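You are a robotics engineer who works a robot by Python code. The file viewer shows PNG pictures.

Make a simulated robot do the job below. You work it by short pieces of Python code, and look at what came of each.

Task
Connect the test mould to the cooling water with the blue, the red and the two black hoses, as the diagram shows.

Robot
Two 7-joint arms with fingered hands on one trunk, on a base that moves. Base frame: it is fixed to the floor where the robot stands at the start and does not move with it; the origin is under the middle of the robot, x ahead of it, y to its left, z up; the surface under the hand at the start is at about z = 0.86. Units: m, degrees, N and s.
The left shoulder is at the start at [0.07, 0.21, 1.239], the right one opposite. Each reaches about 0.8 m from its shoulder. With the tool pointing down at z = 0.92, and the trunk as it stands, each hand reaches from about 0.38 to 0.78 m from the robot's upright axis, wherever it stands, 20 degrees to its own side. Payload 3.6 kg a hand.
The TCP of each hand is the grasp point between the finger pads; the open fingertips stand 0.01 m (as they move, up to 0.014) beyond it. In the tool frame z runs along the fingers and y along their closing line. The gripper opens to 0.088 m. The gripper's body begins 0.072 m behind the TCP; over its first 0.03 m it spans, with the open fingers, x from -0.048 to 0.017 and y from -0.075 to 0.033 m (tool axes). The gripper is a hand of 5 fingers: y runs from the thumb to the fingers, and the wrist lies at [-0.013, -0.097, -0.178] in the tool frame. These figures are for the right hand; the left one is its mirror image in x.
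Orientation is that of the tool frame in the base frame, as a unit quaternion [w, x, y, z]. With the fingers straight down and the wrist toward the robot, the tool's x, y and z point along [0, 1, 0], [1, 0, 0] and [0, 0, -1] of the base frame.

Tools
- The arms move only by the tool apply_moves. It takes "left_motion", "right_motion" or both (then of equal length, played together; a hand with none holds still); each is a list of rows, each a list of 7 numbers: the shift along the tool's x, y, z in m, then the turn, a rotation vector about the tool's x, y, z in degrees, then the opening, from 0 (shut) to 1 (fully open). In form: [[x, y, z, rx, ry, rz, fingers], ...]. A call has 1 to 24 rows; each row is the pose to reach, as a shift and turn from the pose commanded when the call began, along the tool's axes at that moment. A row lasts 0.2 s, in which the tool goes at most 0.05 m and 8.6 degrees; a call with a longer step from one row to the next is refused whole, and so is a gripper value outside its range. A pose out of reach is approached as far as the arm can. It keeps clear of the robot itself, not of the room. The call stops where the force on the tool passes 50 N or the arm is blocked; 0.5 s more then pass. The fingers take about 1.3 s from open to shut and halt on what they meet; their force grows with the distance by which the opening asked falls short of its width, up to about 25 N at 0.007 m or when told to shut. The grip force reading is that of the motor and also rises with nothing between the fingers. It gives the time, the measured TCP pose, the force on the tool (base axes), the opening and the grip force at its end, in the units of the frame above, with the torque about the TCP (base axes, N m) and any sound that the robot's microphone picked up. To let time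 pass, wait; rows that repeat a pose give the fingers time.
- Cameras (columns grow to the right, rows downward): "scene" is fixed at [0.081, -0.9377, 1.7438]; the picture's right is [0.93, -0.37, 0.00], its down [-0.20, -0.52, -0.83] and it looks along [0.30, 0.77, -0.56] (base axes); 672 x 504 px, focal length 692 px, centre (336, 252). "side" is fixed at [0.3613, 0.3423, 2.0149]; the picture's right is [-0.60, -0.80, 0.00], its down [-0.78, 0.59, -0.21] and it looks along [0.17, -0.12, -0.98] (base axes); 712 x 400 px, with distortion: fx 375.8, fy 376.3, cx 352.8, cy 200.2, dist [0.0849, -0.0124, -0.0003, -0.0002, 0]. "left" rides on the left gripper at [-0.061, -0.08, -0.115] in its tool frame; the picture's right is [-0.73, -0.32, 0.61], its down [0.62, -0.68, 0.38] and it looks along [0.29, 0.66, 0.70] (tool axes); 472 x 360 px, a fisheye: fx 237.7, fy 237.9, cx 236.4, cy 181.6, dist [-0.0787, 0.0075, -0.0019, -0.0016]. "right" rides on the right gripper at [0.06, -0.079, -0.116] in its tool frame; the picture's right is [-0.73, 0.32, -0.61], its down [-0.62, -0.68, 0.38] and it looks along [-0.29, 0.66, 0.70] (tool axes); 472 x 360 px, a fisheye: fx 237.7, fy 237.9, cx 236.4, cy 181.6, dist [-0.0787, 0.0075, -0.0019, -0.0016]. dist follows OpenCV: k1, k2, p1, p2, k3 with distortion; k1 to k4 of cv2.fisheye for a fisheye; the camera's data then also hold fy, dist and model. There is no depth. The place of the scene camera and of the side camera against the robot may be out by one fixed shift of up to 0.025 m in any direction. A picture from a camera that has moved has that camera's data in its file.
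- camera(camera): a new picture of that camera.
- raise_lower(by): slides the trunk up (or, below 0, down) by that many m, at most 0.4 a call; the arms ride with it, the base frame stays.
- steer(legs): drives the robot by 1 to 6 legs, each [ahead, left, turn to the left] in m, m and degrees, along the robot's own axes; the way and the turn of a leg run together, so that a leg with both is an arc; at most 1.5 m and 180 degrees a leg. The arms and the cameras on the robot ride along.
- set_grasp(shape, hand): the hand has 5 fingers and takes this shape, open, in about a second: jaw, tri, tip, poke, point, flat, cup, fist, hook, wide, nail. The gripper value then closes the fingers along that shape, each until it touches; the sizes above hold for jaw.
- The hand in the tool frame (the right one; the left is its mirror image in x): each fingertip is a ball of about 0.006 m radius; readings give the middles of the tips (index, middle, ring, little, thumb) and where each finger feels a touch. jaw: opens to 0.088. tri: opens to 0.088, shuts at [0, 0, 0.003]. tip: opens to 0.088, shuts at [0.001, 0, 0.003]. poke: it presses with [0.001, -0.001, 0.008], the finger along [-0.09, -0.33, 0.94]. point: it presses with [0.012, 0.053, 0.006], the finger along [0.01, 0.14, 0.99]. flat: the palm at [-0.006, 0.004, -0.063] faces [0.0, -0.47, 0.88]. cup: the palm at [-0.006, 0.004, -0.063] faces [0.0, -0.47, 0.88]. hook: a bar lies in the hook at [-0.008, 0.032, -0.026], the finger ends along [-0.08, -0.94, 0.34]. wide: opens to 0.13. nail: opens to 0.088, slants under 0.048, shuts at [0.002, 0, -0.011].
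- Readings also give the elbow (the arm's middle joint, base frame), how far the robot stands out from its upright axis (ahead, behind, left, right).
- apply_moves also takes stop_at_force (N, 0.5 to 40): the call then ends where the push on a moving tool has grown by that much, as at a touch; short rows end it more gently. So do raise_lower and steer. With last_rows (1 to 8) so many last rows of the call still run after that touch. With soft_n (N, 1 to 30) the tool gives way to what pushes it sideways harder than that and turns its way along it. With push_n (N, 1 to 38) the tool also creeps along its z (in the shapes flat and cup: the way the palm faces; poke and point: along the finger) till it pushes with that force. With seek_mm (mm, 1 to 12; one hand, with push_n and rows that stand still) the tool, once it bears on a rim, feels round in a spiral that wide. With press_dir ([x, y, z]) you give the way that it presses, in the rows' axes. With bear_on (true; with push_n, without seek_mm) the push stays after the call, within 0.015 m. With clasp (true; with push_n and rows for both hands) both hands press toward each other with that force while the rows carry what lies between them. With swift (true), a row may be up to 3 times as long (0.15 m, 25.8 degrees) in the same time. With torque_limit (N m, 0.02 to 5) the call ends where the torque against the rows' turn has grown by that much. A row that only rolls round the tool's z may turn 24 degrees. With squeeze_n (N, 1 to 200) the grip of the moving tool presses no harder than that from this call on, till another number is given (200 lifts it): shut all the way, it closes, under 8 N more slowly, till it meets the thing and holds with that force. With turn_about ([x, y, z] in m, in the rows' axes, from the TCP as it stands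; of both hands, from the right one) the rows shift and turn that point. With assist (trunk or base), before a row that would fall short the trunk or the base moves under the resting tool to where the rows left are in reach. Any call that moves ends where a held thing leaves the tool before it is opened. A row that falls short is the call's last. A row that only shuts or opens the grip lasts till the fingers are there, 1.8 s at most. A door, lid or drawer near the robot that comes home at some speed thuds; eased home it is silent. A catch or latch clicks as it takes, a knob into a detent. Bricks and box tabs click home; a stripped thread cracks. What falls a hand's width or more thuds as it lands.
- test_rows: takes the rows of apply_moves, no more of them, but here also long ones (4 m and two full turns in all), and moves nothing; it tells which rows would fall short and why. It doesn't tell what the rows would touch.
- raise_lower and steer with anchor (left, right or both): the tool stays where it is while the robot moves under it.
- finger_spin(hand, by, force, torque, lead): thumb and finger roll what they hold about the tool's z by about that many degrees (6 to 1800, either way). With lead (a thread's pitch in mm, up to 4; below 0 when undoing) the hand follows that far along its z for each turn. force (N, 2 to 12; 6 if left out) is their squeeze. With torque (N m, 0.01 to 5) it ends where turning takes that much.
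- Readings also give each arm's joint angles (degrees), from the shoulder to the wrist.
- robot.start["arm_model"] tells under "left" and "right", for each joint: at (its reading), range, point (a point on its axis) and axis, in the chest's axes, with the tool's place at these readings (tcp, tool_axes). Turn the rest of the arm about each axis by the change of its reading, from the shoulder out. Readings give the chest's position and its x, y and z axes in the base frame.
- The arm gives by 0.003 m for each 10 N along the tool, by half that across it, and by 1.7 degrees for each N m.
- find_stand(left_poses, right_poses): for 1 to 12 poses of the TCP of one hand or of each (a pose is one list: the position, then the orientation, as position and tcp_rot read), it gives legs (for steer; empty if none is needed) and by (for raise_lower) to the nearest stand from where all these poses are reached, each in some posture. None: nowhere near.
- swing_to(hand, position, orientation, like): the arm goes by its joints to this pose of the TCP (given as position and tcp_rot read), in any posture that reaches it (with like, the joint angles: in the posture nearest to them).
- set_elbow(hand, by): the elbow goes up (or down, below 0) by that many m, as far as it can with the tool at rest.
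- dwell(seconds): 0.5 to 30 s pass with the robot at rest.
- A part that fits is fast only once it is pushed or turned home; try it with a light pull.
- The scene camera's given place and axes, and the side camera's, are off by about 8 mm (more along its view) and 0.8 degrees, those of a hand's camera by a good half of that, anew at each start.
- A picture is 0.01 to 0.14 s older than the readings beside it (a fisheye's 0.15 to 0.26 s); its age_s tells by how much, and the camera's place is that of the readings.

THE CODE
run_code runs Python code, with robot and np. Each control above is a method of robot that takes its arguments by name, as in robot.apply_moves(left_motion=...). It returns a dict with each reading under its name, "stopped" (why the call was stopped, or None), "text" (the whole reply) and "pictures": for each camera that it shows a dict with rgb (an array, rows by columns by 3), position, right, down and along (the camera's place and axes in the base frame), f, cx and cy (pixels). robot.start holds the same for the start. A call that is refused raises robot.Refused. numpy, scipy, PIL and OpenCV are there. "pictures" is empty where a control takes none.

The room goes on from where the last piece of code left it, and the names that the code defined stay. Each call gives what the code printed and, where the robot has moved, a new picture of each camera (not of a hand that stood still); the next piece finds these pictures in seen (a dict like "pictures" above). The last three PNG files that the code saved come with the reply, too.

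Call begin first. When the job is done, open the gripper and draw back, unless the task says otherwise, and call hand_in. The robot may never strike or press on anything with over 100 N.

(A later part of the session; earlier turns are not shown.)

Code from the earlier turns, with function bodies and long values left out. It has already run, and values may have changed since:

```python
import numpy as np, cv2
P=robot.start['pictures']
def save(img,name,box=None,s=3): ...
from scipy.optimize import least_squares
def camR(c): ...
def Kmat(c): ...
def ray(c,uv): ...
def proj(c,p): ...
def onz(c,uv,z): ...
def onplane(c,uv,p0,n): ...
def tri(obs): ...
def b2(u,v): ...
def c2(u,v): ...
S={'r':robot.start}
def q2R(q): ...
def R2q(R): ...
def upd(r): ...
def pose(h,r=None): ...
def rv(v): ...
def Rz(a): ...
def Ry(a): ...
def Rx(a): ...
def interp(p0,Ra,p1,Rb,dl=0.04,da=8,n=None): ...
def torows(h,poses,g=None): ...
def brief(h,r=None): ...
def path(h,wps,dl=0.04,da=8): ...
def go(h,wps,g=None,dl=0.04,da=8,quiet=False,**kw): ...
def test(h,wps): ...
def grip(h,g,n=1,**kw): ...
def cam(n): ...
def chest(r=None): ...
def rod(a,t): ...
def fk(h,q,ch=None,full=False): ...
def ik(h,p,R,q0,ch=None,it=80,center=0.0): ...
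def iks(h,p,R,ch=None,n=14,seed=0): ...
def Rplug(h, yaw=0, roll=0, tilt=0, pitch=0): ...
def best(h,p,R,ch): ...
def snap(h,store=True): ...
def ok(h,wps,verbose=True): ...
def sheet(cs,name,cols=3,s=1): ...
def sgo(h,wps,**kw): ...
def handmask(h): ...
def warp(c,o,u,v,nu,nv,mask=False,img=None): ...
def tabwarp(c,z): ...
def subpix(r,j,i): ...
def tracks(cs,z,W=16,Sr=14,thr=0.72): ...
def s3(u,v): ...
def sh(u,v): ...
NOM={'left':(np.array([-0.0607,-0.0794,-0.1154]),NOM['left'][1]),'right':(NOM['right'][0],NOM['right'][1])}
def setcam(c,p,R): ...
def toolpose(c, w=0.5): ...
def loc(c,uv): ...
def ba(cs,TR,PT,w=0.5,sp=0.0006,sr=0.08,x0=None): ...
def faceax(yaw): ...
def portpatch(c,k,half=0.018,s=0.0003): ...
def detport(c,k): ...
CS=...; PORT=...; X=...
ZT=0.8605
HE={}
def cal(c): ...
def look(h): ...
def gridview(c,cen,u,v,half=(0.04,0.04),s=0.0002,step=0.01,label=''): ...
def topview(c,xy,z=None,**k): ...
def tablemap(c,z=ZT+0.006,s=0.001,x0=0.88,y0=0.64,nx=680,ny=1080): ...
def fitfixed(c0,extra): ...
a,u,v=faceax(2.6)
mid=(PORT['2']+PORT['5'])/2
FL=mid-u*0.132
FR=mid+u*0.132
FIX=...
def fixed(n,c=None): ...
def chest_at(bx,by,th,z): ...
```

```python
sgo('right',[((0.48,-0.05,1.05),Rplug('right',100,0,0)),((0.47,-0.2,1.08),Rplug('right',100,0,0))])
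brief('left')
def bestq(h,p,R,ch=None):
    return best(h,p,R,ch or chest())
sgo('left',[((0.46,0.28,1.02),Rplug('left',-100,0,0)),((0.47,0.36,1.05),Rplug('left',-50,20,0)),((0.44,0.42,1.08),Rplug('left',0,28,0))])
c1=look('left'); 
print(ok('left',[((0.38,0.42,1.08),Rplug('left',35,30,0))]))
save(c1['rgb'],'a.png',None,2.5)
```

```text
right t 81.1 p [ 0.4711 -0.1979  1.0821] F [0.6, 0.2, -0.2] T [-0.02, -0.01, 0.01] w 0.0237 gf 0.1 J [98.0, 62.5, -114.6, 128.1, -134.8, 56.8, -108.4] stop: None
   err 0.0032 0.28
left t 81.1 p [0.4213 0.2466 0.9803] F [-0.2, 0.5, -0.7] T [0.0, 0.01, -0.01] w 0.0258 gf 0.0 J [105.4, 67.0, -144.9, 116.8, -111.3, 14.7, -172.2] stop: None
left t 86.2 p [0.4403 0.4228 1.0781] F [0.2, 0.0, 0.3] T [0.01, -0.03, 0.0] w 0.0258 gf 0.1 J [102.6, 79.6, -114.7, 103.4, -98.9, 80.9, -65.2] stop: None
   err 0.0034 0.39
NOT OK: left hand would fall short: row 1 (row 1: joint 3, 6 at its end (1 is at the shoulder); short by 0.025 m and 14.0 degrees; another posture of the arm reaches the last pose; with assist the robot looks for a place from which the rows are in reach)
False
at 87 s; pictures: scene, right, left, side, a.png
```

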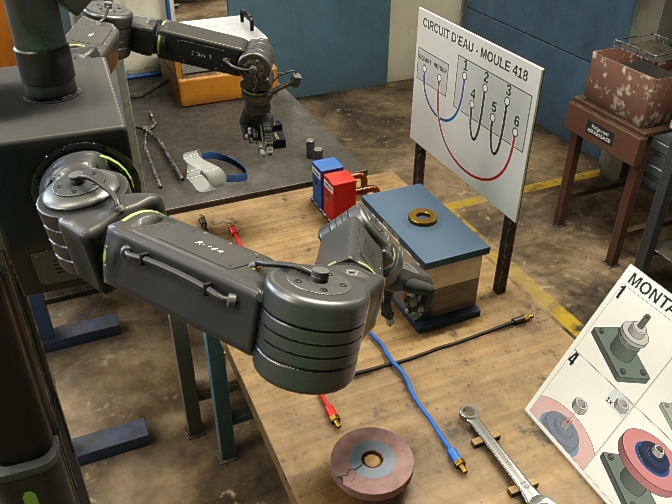

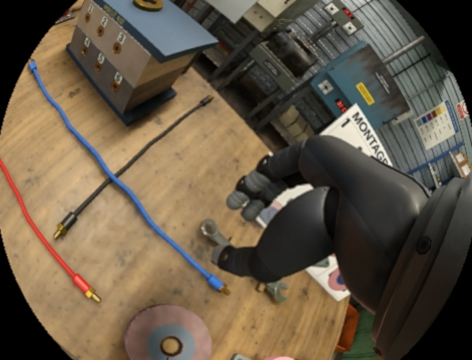

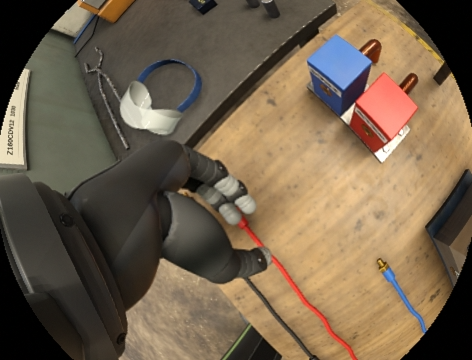

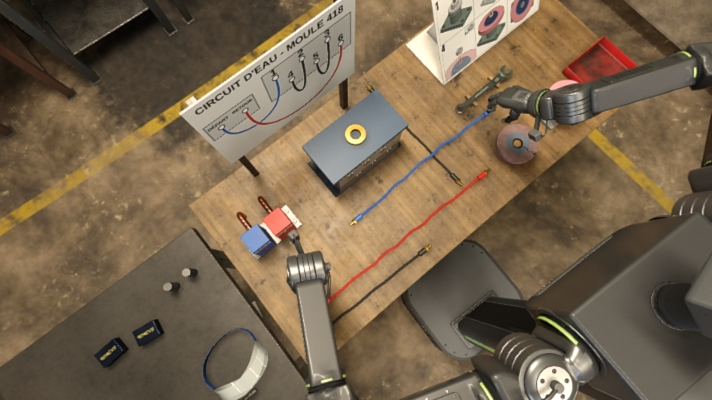

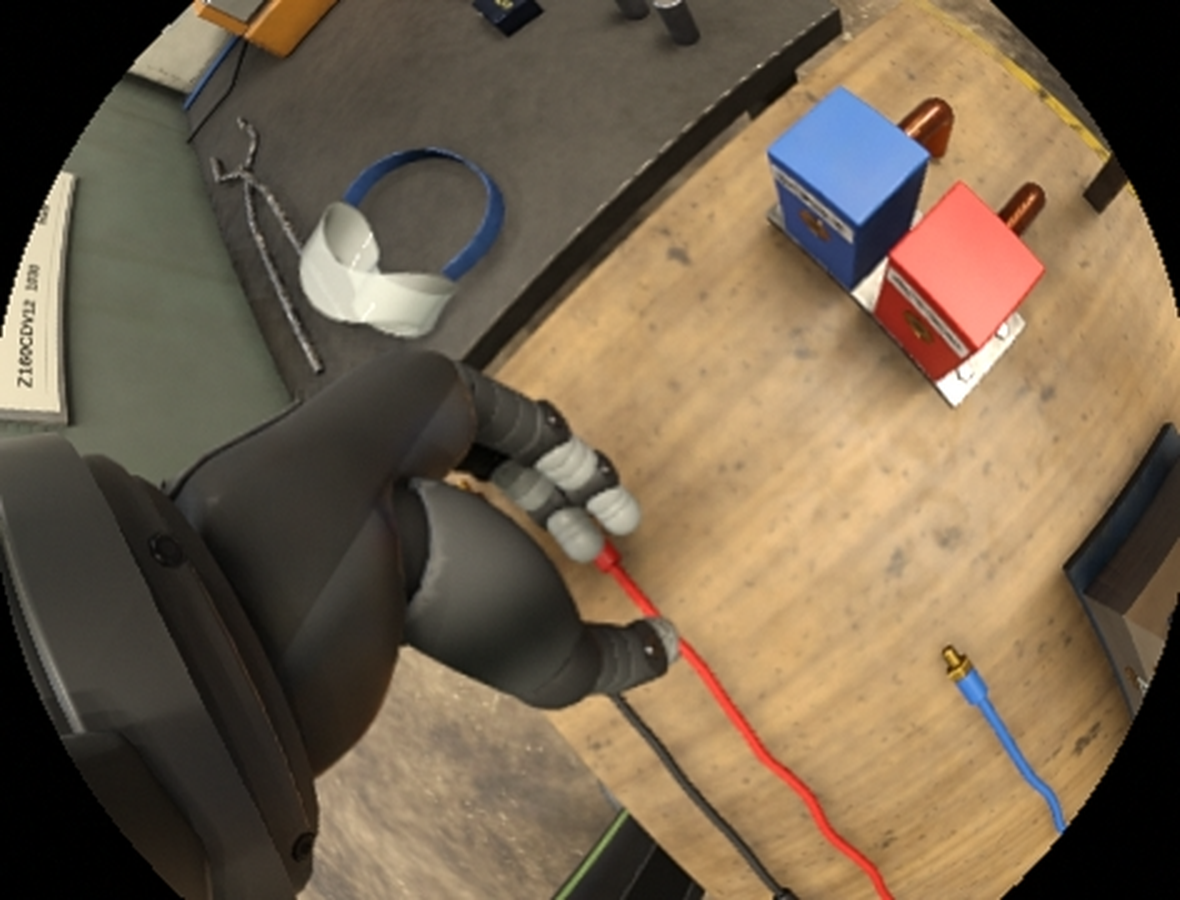

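```python
sc=fixed('scene',P['scene'])
save(P['scene']['rgb'],'a.png',(0,0,260,260),4)
save(np.vstack([tablemap(fixed('side',seen['side']))]),'b.png',None,1)
for uv in [(300,400),(190,140),(130,75)]:
    print(onz(c1,((uv[0]+.5)/2.5-.5,(uv[1]+.5)/2.5-.5),0.86))
print(onz(c1,(465/2.5,360/2.5),0.86),onz(c1,(835/2.5,8/2.5),0.86))
for bx,by,th in ((0.03,0.15,15),(0.03,0.15,30),(0.03,0.22,10),(0.03,0.22,20),(0.03,0.22,30),(0.03,0.28,10),(0.03,0.28,20)):
  for z in (1.27,):
    ch=chest_at(bx,by,th,z)
    print((bx,by,th,z),{k:[round(best('right',PORT[k]-[0.022,0,0],Rplug('right',2.6,ro,6),ch)[0]) for ro in (35,50,65)] for k in 'DR'},
      'blue',round(best('right',(0.4985,0.233,0.87),Rplug('right',92,0,5),ch)[0]),'red',round(best('right',(0.365,0.46,0.87),Rplug('right',92,0,5),ch)[0]))
for z in (1.32,1.39):
  for p in [(0.365,0.46,0.87),(0.30,0.53,0.87),(0.40,0.35,0.87)]:
    print(z,p,[(round(mg),q.round(),el.round(2)) for mg,q,el in iks('left',p,Rplug('left',92,0,5),chest_at(0,0,0,z),n=12)[:2]])
```

```text
[0.1849 0.7449 0.86  ]
[0.1372 1.4407 0.86  ]
[-0.199   2.9117  0.86  ]
[0.3515 0.6322 0.86  ] [0.7765 0.6578 0.86  ]
(0.03, 0.15, 15, 1.27) {'D': [-99, -99, 3], 'R': [-99, 15, 26]} blue 14 red -99
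(0.03, 0.15, 30, 1.27) {'D': [-99, 24, 35], 'R': [16, 28, 41]} blue 8 red 6
(0.03, 0.22, 10, 1.27) {'D': [-99, 4, 16], 'R': [10, 23, 32]} blue 11 red 1
(0.03, 0.22, 20, 1.27) {'D': [9, 23, 33], 'R': [17, 28, 41]} blue 7 red 5
(0.03, 0.22, 30, 1.27) {'D': [16, 28, 41], 'R': [19, 29, 41]} blue 2 red 6
(0.03, 0.28, 10, 1.27) {'D': [7, 20, 30], 'R': [17, 28, 40]} blue 4 red 5
(0.03, 0.28, 20, 1.27) {'D': [17, 28, 40], 'R': [20, 29, 41]} blue -99 red 5
1.32 (0.365, 0.46, 0.87) [(14, array([ 77.,   0., 128.,  67.,  48.,  67., -45.]), array([0.36, 0.23, 1.23])), (13, array([  75.,   -1.,  125.,   66., -128.,  -68.,  133.]), array([0.36, 0.23, 1.23]))]
1.32 (0.3, 0.53, 0.87) [(19, array([ 73.,   8., 125.,  71.,  53.,  62., -58.]), array([0.35, 0.27, 1.22])), (17, array([  72.,    7.,  123.,   71., -124.,  -64.,  121.]), array([0.35, 0.27, 1.21]))]
1.32 (0.4, 0.35, 0.87) [(11, array([ 81., -12., 134.,  70.,  47.,  68., -34.]), array([0.36, 0.17, 1.25])), (10, array([  79.,  -13.,  130.,   70., -130.,  -69.,  145.]), array([0.36, 0.16, 1.25]))]
1.39 (0.365, 0.46, 0.87) [(11, array([ 63.,   5., 126.,  47.,  54.,  70., -38.]), array([0.33, 0.26, 1.24])), (10, array([  62.,    4.,  123.,   47., -123.,  -71.,  141.]), array([0.33, 0.26, 1.24]))]
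1.39 (0.3, 0.53, 0.87) [(15, array([ 60.,  11., 124.,  53.,  59.,  66., -50.]), array([0.32, 0.29, 1.23])), (15, array([  59.,   11.,  122.,   53., -118.,  -66.,  129.]), array([0.31, 0.29, 1.23]))]
1.39 (0.4, 0.35, 0.87) [(10, array([ 67.,  -8., 130.,  52.,  51.,  71., -28.]), array([0.34, 0.19, 1.26])), (9, array([  66.,   -9.,  126.,   52., -125.,  -72.,  151.]), array([0.34, 0.19, 1.25]))]
at 87 s; pictures: a.png, b.png
```

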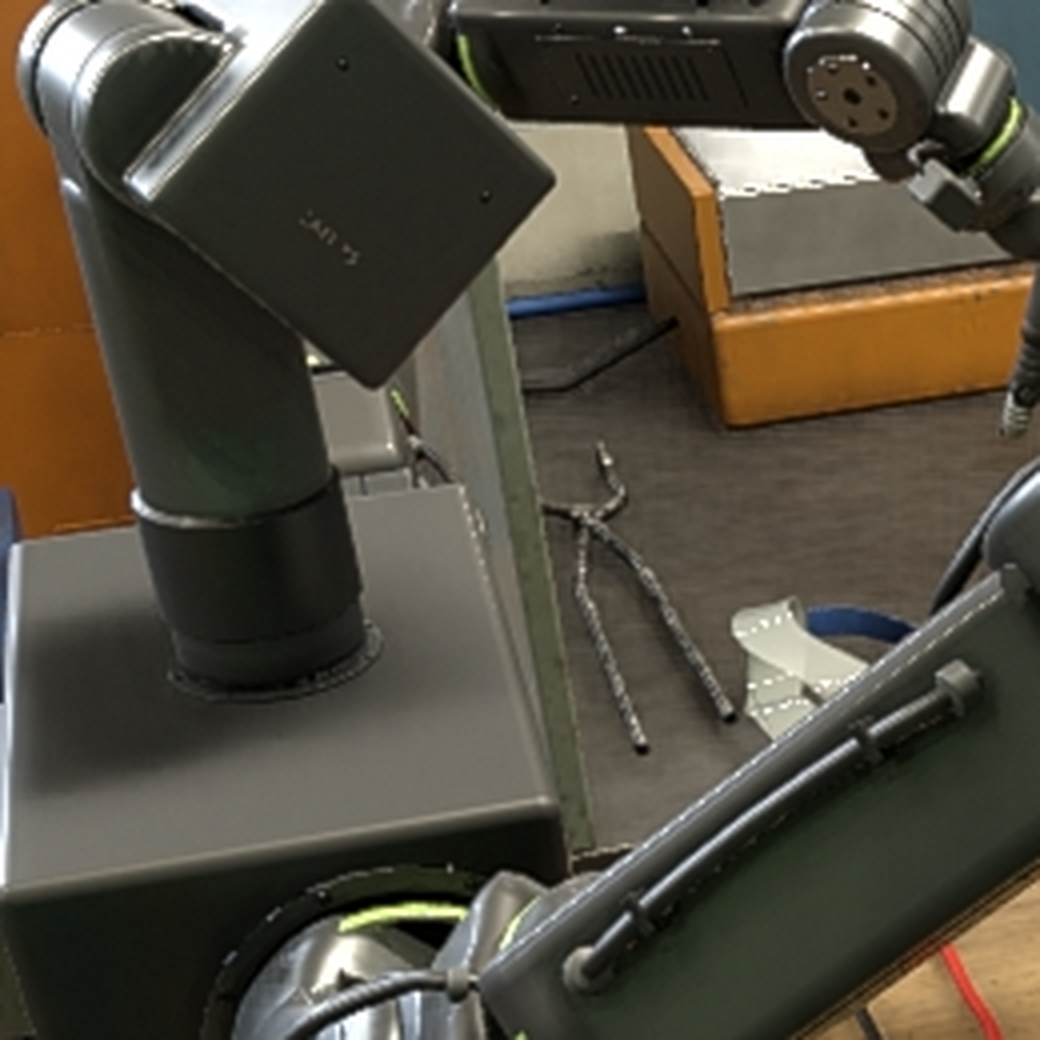

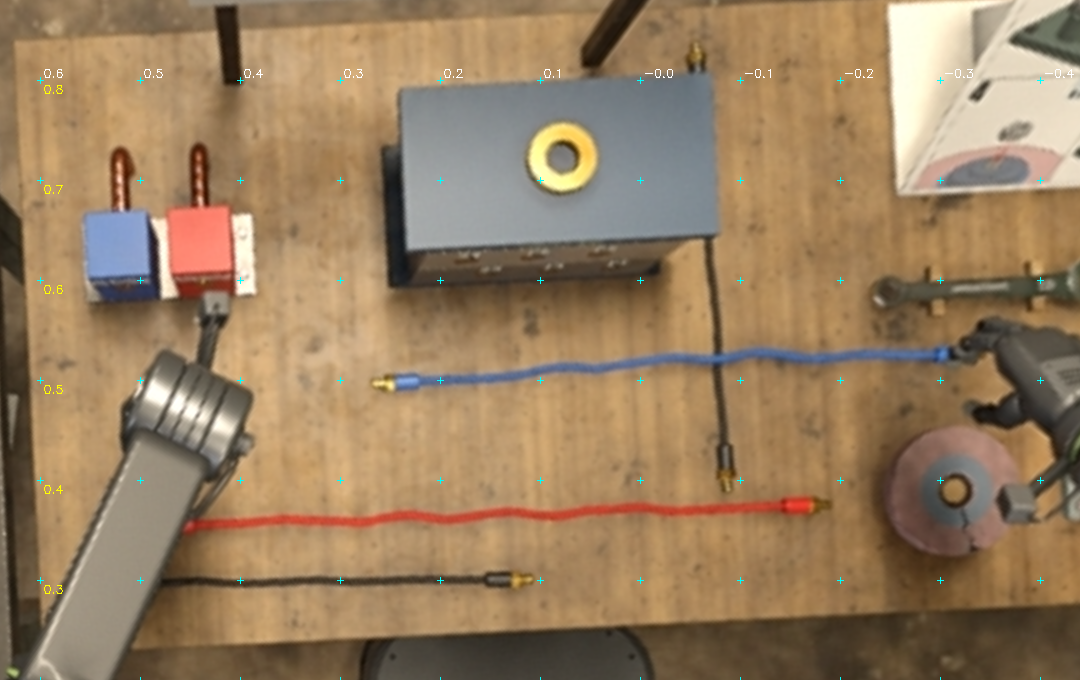

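```python
LT=0.0365   # tip to grip point
def plugdraw(im,c,tip,d,mapf,col=(255,0,255)):
    d=np.array(d,float)/np.linalg.norm(d)
    for s0,s1,r in ((0.001,0.014,0.0043),(0.014,0.0225,0.0088),(0.0225,0.048,0.008)):
        a,b=tip-d*s0,tip-d*s1; n=np.cross(d,(a+b)/2-c['position']); n/=np.linalg.norm(n); m=np.cross(d,n)
        if m@(c['position']-a)<0: m=-m
        L=[[a+n*r,b+n*r],[a-n*r,b-n*r]]+[[e+r*(n*np.cos(t)+m*np.sin(t)) for t in np.linspace(0,np.pi,12)] for e in (a,b)]
        for l in L: cv2.polylines(im,[np.round(np.array([mapf(p) for p in l])*8).astype(np.int32)],False,col,1,cv2.LINE_AA,3)
def plugview(c,tip,d,up=None,half=(0.04,0.025),s=0.00015,draw=True,label=''):
    # view in a plane through the plug axis; picture right = plug direction; picture up = 'up' (default: across the line of sight)
    tip=np.array(tip,float); d=np.array(d,float)/np.linalg.norm(d); cen=tip-d*0.02
    if up is None: up=np.cross(c['position']-cen,d)
    up=np.array(up,float); up=up-d*(up@d); up/=np.linalg.norm(up); n=np.cross(d,up)
    im=gridview(c,cen,d,-up,half,s,label=label)
    def mapf(p):
        r=p-c['position']; q=c['position']+r*((cen-c['position'])@n)/(r@n)
        return (((q-cen)@d+half[0])/s,(-(q-cen)@up+half[1])/s)
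    if draw: plugdraw(im,c,tip,d,mapf)
    return im
def hd(y): return np.array([np.cos(np.radians(y)),np.sin(np.radians(y)),0])
ZA=ZT+0.0083
def tabplug(c,tipxy,yaw,**k): return plugview(c,(tipxy[0],tipxy[1],ZA),hd(yaw),hd(yaw+90),**k)
tip=np.array([0.497,0.2695,ZA]); yaw=92.5
g=tip-hd(yaw)*0.035
sgo('left',[((0.47,0.34,1.03),Rplug('left',-50,20,0)),((g[0],g[1],0.97),Rplug('left',yaw-180,0,0)),((g[0],g[1],ZT+0.045),Rplug('left',yaw-180,0,0))],g=0.42)
c=look('left')
sheet([tabplug(c,tip,yaw),tabplug(CS[7],tip,yaw)],'a.png',2,1.3)
```

```text
left t 90.3 p [0.4981 0.2348 0.9075] F [0.2, 0.2, 0.3] T [0.02, 0.03, 0.02] w 0.0359 gf 0.1 J [75.8, 50.9, -120.7, 103.8, -160.8, 47.0, -82.3] stop: None
   err 0.0021 0.37
at 91 s; pictures: scene, left, side, a.png
```

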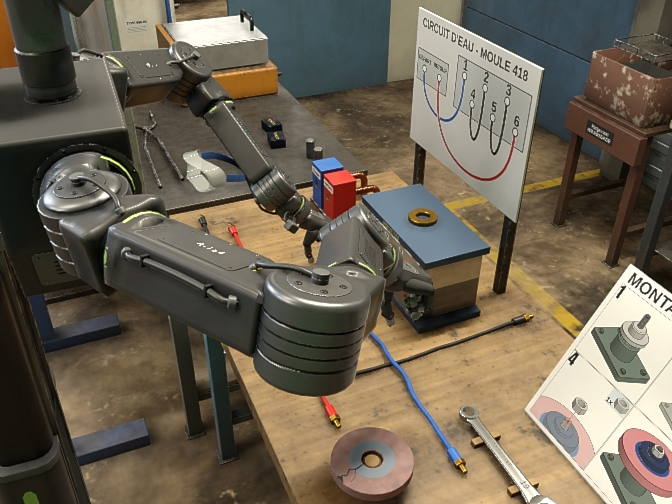

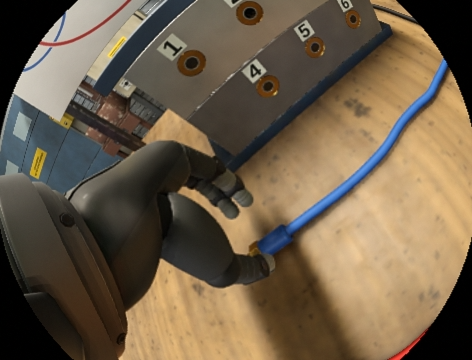

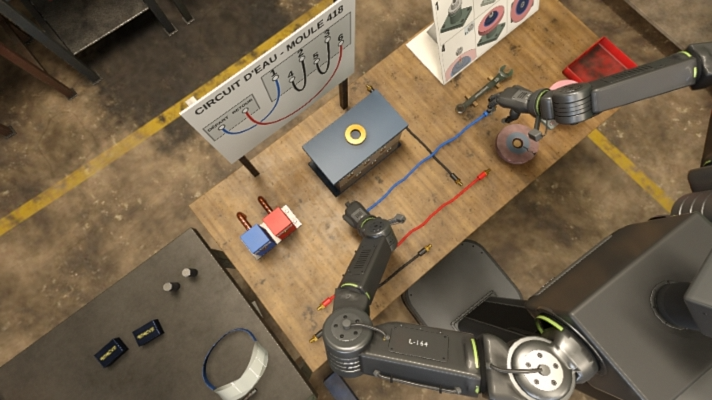

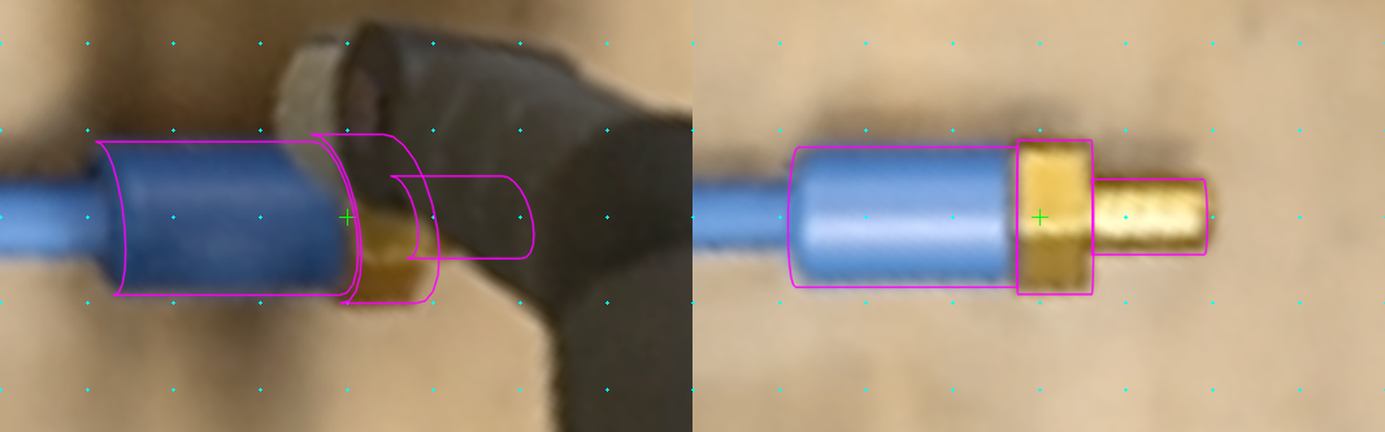

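```python
r=upd(robot.set_elbow(hand='left',by=0.05)); brief('left')
Rg=Rplug('left',yaw-180,0,0)
sgo('left',[((g[0],g[1],ZT+0.018),Rg)],dl=0.015)
r=go('left',[((g[0],g[1],ZT+0.006),Rg)],dl=0.002,stop_at_force=2.0)
print(r['text'])
```

```text
left t 91.9 p [0.499  0.2336 0.9066] F [-0.1, 0.2, -0.2] T [0.01, 0.0, 0.0] w 0.0359 gf 0.0 J [88.6, 42.7, -140.5, 103.2, -163.9, 43.0, -64.9] stop: None
left t 93.0 p [0.4962 0.2346 0.878 ] F [0.0, 1.0, -0.5] T [-0.01, 0.0, -0.01] w 0.0359 gf 0.0 J [51.6, 52.3, -93.2, 99.1, -164.0, 49.0, -97.3] stop: None
   err 0.0024 0.28
left t 94.8 p [0.4995 0.2347 0.8697] F [-0.6, 0.8, 2.3] T [-0.01, -0.04, 0.0] w 0.036 gf 0.0 J [45.7, 51.2, -86.0, 96.9, -164.5, 48.8, -101.4] stop: stopped in row 6 (left hand): the force on the tool changed by as much as was asked; the commanded pose now lies on the row's line, as far along as the tool got
   err 0.0033 0.22
t: 94.8
left_position: [0.4995, 0.2347, 0.8697]
left_tcp_rot: [0.001, 0.692, 0.721, 0.001]
left_force: [-0.6, 0.8, 2.3]
left_ft_torque: [-0.01, -0.04, 0.0]
left_grip_width: 0.036
left_grip_force: 0.0
left_shape: tri
left_fingertips: [[-0.007, 0.0239, 0.0035], [0.0072, 0.0244, 0.0033], [0.0206, -0.006, -0.0462], [0.0312, -0.007, -0.0525], [0.0, -0.025, 0.0032]]
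left_touch: [[-0.0114, 0.0259, 0.0105], -, -, -, -]
left_joint angles: [45.7, 51.2, -86.0, 96.9, -164.5, 48.8, -101.4]
left_elbow: [0.226, 0.4344, 1.1911]
right_position: [0.4712, -0.1979, 1.0833]
right_tcp_rot: [0.001, 0.641, 0.767, 0.001]
right_force: [0.0, -0.5, 0.1]
right_ft_torque: [-0.01, 0.01, -0.01]
right_grip_width: 0.0237
right_grip_force: 0.1
right_shape: tri
right_fingertips: [[0.0072, 0.0194, 0.004], [-0.0068, 0.0195, 0.0032], [-0.0206, -0.0058, -0.0462], [-0.0299, -0.0065, -0.0519], [-0.0005, -0.0198, 0.0026]]
right_joint angles: [96.2, 62.6, -113.4, 128.0, -135.6, 57.0, -108.5]
right_elbow: [0.2352, -0.47, 1.3426]
left joints allow a turn about the tool's z of: [40.0, -140.0]
trunk travel left (down, up): [-0.874, 0.066]
robot x, y, heading: [-0.0008, -0.0001, 0.3]
stands out: [0.553, 0.267, 0.499, 0.54]
chest position: [0.0047, -0.0004, 1.3379]
chest axes: [[1.0, 0.0, -0.0023], [0.0, 1.0, 0.0001], [0.0023, -0.0001, 1.0]]
stopped in row 6 (left hand): the force on the tool changed by as much as was asked; the commanded pose now lies on the row's line, as far along as the tool got
at 95 s; pictures: scene, left, side
```

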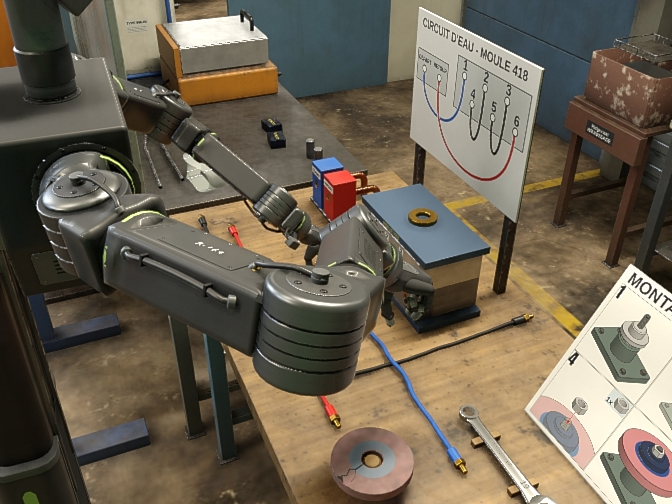

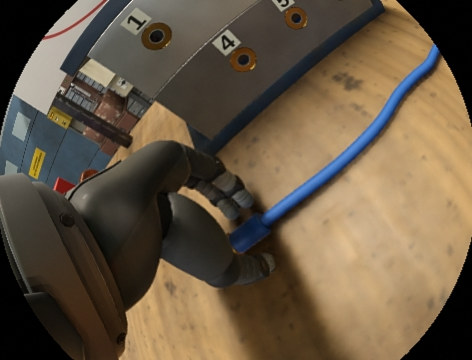

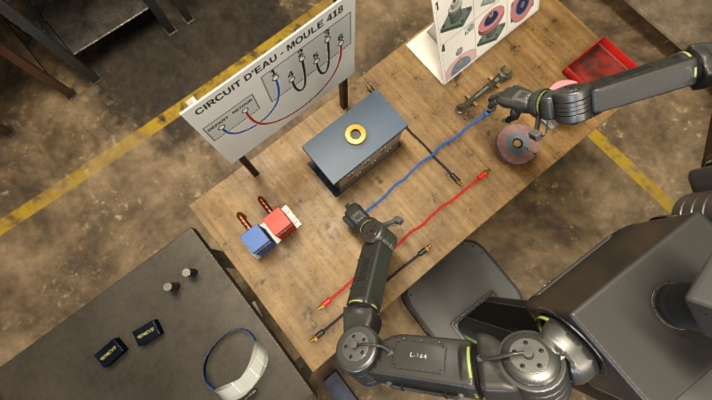

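```python
sgo('left',[((0.49,0.24,0.92),Rg),((0.46,0.30,1.04),Rg)])
def flip(q):
    q=np.array(q,float).copy(); q[4]+=180 if q[4]<0 else -180; q[5]*=-1; q[6]+=180 if q[6]<0 else -180; return q
def chain(h,wps,q0,ch=None):
    q=np.array(q0,float); out=[]
    for i,(p,R) in enumerate(wps):
        seg=[(np.array(p,float),R)] if i==0 else interp(np.array(wps[i-1][0],float),wps[i-1][1],np.array(p,float),R,0.06,15)
        worst=99
        for pp,RR in seg:
            q,e,mg=ik(h,pp,RR,q,ch,25 if i else 60,0.3); worst=min(worst,mg if e<2e-3 else -99)
        out.append((round(worst),q.round())); print(i,np.array(p),round(worst),q.round(),fk(h,q,ch,True)[2][3].round(2))
    return out
q0=flip(S['r']['left_joint angles']); print(q0)
w=[((0.46,0.30,1.04),Rg),((g[0],g[1],0.871),Rg),((0.42,0.45,0.9),Rplug('left',-120)),((0.47,0.48,0.871),Rplug('left',-200))]
o=chain('left',w,q0)
print()
for y in (-20,-35,-50): chain('left',[((0.47,0.48,0.871),Rplug('left',y,0,6)),(PORT['D']-[0.06,0,0],Rplug('left',2.6,30,6)),(PORT['D']-[0.02,0,0],Rplug('left',2.6,30,6))],q0)
```

```text
left t 96.5 p [0.4582 0.3005 1.037 ] F [0.8, 0.2, 0.6] T [-0.01, -0.01, 0.02] w 0.0366 gf 0.1 J [57.8, 77.0, -79.7, 124.5, -142.1, 56.8, -114.6] stop: None
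   err 0.0035 0.26
[ 57.8  77.  -79.7 124.5  37.9 -56.8  65.4]
0 [0.46 0.3  1.04] 20 [ 63.  77. -85. 124.  38. -56.  66.] [0.16 0.5  1.3 ]
1 [0.4985 0.2345 0.871 ] 25 [ 50.  51. -92.  97.  16. -48.  82.] [0.24 0.43 1.2 ]
2 [0.42 0.45 0.9 ] 12 [  83.   76. -135.   85.   -9.   14.   85.] [0.16 0.5  1.31]
3 [0.47  0.48  0.871] -99 [  59.   38. -117.    9.  -24.   81.   29.] [0.28 0.38 1.19]

0 [0.47  0.48  0.871] 21 [ 48.  64. -88.  84.  28. -60. 123.] [0.19 0.47 1.23]
1 [0.5193 0.5067 0.9307] 22 [ 63.  60. -90.  57.  84. -59.  96.] [0.23 0.46 1.26]
2 [0.5593 0.5067 0.9307] 21 [ 67.  49. -93.  38.  90. -60.  87.] [0.27 0.42 1.25]
0 [0.47  0.48  0.871] 32 [ 42.  67. -83.  85.  24. -49. 112.] [0.17 0.48 1.23]
1 [0.5193 0.5067 0.9307] 21 [ 62.  60. -87.  57.  82. -60.  96.] [0.23 0.46 1.26]
2 [0.5593 0.5067 0.9307] 21 [ 66.  49. -91.  38.  89. -60.  87.] [0.27 0.42 1.25]
0 [0.47  0.48  0.871] 44 [ 41.  70. -83.  85.  22. -37. 101.] [0.16 0.49 1.24]
1 [0.5193 0.5067 0.9307] 21 [ 62.  60. -88.  57.  82. -60.  96.] [0.23 0.46 1.26]
2 [0.5593 0.5067 0.9307] 21 [ 66.  49. -91.  38.  89. -60.  87.] [0.27 0.42 1.25]
at 96 s; pictures: scene, left, side
```

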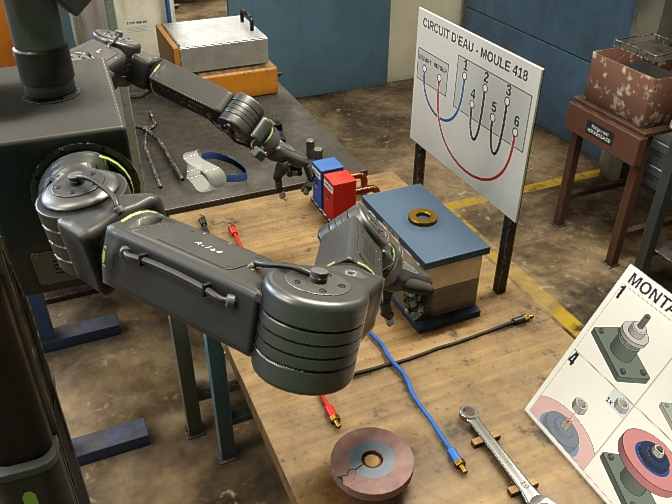

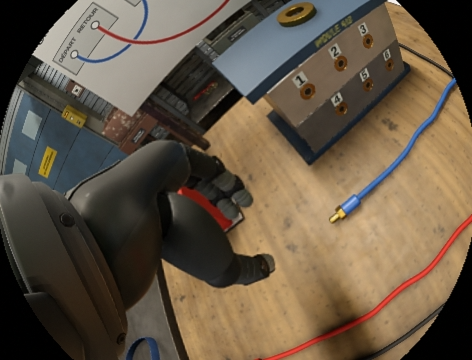

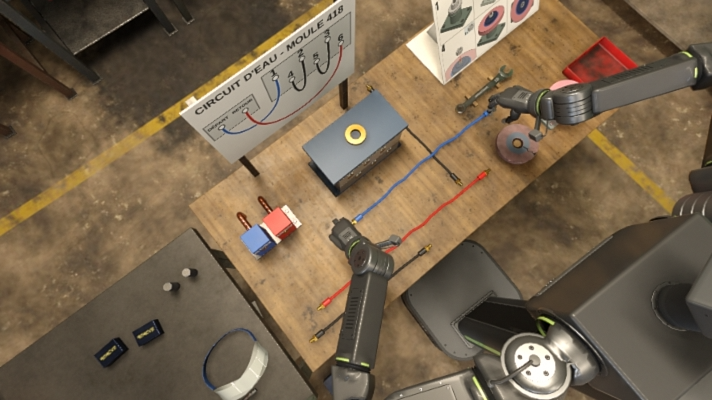

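```python
o=chain('left',[((0.46,0.30,1.04),Rg),((g[0],g[1],0.871),Rg),((0.42,0.40,0.9),Rplug('left',-130)),((0.47,0.42,0.871),Rplug('left',-182))],q0)
print()
for y in (0,15,30): chain('left',[((0.47,0.42,0.871),Rplug('left',y,0,6))],q0)
def swing(h,p,R,like):
    r=upd(robot.swing_to(hand=h,position=[float(x) for x in p],orientation=R2q(R),like=[float(x) for x in like])); brief(h); return r
sgo('left',[((0.44,0.30,1.10),Rg)])
swing('left',(0.44,0.30,1.10),Rg,flip(S['r']['left_joint angles']))
sgo('left',[((g[0],g[1],0.96),Rg),((g[0],g[1],0.885),Rg)])
sgo('left',[((g[0],g[1],0.8712),Rg)],dl=0.005)
r=grip('left',0.0,2); brief('left'); print(r['left_fingertips'],r.get('left_touch'))
```

```text
0 [0.46 0.3  1.04] 20 [ 63.  77. -85. 124.  38. -56.  66.] [0.16 0.5  1.3 ]
1 [0.4985 0.2345 0.871 ] 25 [ 50.  51. -92.  97.  16. -48.  82.] [0.24 0.43 1.2 ]
2 [0.42 0.4  0.9 ] 15 [  81.   74. -132.   90.  -22.   14.   91.] [0.17 0.5  1.3 ]
3 [0.47  0.42  0.871] 9 [  60.   46. -106.   31.  -30.   72.   51.] [0.27 0.41 1.21]

0 [0.47  0.42  0.871] 9 [  69.   52. -117.   84.   46.  -72.  150.] [0.26 0.43 1.25]
0 [0.47  0.42  0.871] 7 [  74.   46. -123.   78.   59.  -74.  158.] [0.29 0.41 1.26]
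0 [0.47  0.42  0.871] 6 [  75.   41. -127.   70.   73.  -75.  164.] [0.3  0.39 1.26]
left t 97.6 p [0.4427 0.2996 1.1002] F [-0.5, 0.9, -0.6] T [-0.01, 0.02, -0.01] w 0.0366 gf 0.0 J [63.2, 82.4, -74.5, 132.3, -132.0, 63.5, -118.3] stop: None
   err 0.0027 0.32
left t 101.0 p [0.4391 0.2991 1.1   ] F [0.1, 0.5, 1.0] T [-0.03, -0.03, 0.0] w 0.0366 gf 0.1 J [47.9, 81.9, -59.0, 132.8, 47.0, -64.6, 60.7] stop: None
left t 103.6 p [0.502  0.2362 0.8845] F [-0.7, 0.1, 0.2] T [-0.01, -0.01, 0.03] w 0.0366 gf 0.1 J [34.9, 50.6, -69.3, 98.9, 16.9, -52.4, 67.7] stop: None
   err 0.0039 0.24
left t 104.6 p [0.4977 0.2339 0.872 ] F [0.0, -0.5, -0.4] T [0.02, 0.0, -0.04] w 0.0366 gf 0.1 J [33.5, 49.7, -69.4, 97.6, 14.9, -51.3, 68.7] stop: None
   err 0.0013 0.27
left t 106.7 p [0.4976 0.2341 0.8724] F [0.3, 0.1, 0.7] T [0.04, 0.01, 0.0] w 0.0083 gf 25.0 J [33.5, 49.7, -69.3, 97.6, 14.9, -51.4, 68.7] stop: None
[[-0.0078, 0.0108, 0.0028], [0.0067, 0.0096, 0.0032], [0.0217, -0.0063, -0.0521], [0.0301, -0.0076, -0.0571], [-0.0007, -0.011, 0.002]] [[-0.0068, 0.0082, 0.0042], [0.0074, 0.0073, 0.0042], None, None, [-0.0004, -0.0085, 0.0029]]
at 107 s; pictures: scene, left, side
```

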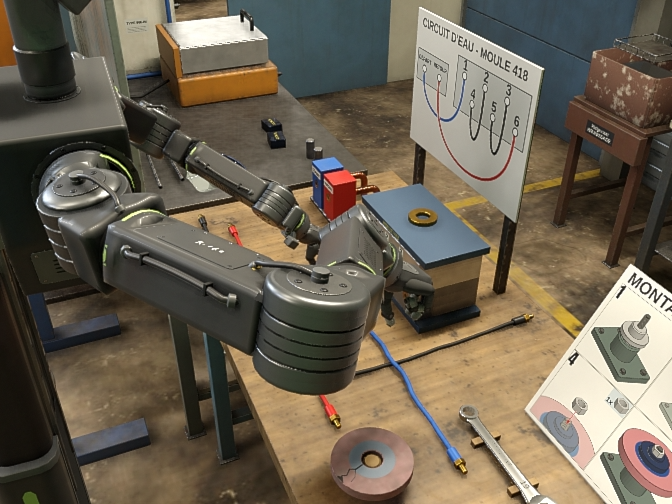

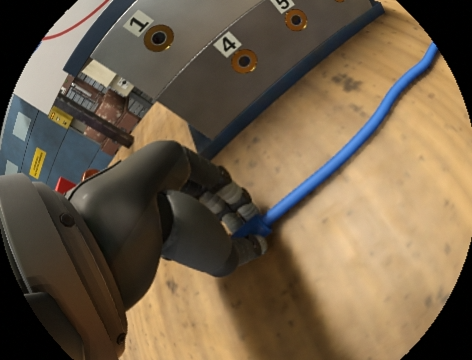

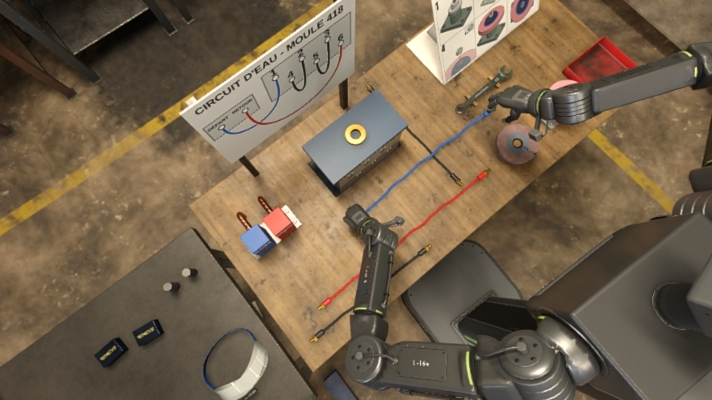

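```python
w=[((0.495,0.24,0.892),Rg),((0.42,0.38,0.892),Rplug('left',-85)),((0.41,0.44,0.89),Rplug('left',-130)),((0.46,0.44,0.885),Rplug('left',-182))]
print(ok('left',w+[((0.46,0.44,0.872),Rplug('left',-182))]))
r=sgo('left',w[:2],dl=0.025); print(r['left_fingertips'],r.get('left_touch'))
```

```text
True
left t 109.0 p [0.4182 0.3822 0.8907] F [0.9, -0.9, -0.5] T [0.02, -0.01, -0.02] w 0.0082 gf 24.8 J [23.3, 75.8, -67.5, 105.8, 14.6, -33.7, 76.1] stop: None
   err 0.0031 0.44
[[-0.0078, 0.0108, 0.0028], [0.0067, 0.0096, 0.0032], [0.0206, -0.0048, -0.0546], [0.0315, -0.0057, -0.0583], [-0.0007, -0.011, 0.002]] [[-0.007, 0.0075, 0.0044], [0.0066, 0.007, 0.0037], None, None, [-0.001, -0.0081, 0.0028]]
at 109 s; pictures: scene, left, side
```

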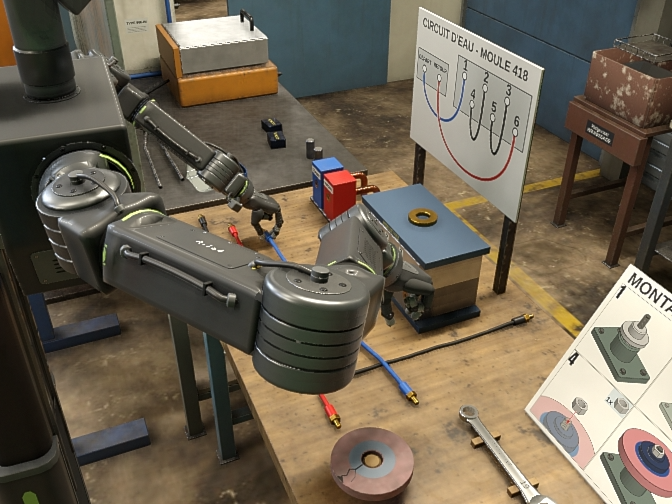

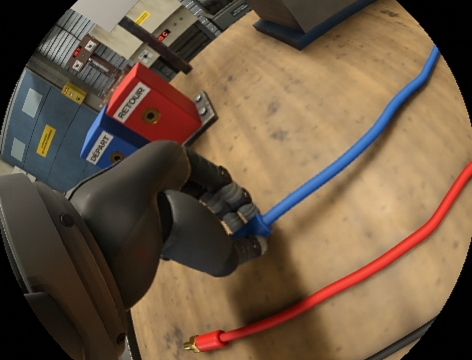

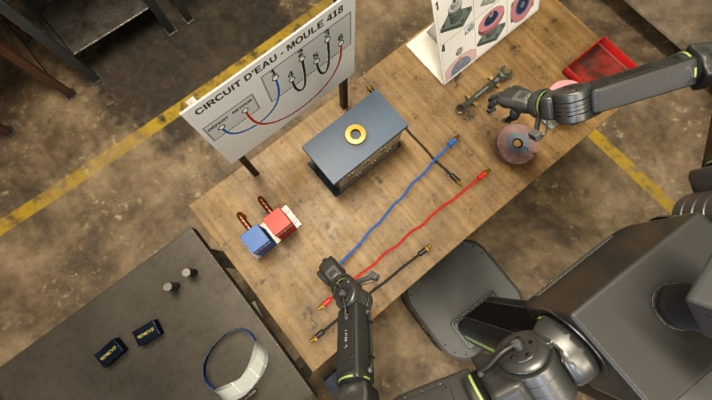

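```python
r=sgo('left',w[2:],dl=0.02,da=6)
r=sgo('left',[((0.46,0.44,0.873),Rplug('left',-182))],dl=0.005)
c=look('left'); s1=fixed('side')
r=grip('left',0.42,1)
p,R=pose('left')
r=sgo('left',[(p+[0,0,0.06],R),((0.46,0.42,0.97),Rplug('left',-140))],dl=0.02)
c2_=look('left')
save(np.vstack([tablemap(s1),tablemap(fixed('side'))]),'a.png',None,0.9)
save(c['rgb'],'b.png',None,2)
```

```text
left t 113.7 p [0.4618 0.4378 0.8858] F [0.1, -0.8, -0.1] T [0.01, 0.0, 0.01] w 0.0076 gf 24.7 J [52.2, 50.9, -80.0, 36.3, 127.9, -76.3, -123.2] stop: None
   err 0.0030 0.37
left t 114.9 p [0.4605 0.4395 0.874 ] F [-0.1, -0.5, 0.6] T [-0.01, -0.02, 0.01] w 0.0072 gf 25.5 J [51.1, 47.7, -79.1, 29.9, 128.4, -77.5, -126.9] stop: None
   err 0.0012 0.24
left t 119.8 p [0.4597 0.419  0.9704] F [-1.1, 0.2, -0.6] T [0.01, -0.01, 0.01] w 0.0367 gf 0.0 J [52.2, 77.9, -80.3, 84.3, 124.5, -40.1, -69.0] stop: None
   err 0.0011 0.16
at 120 s; pictures: scene, left, side, a.png, b.png
```

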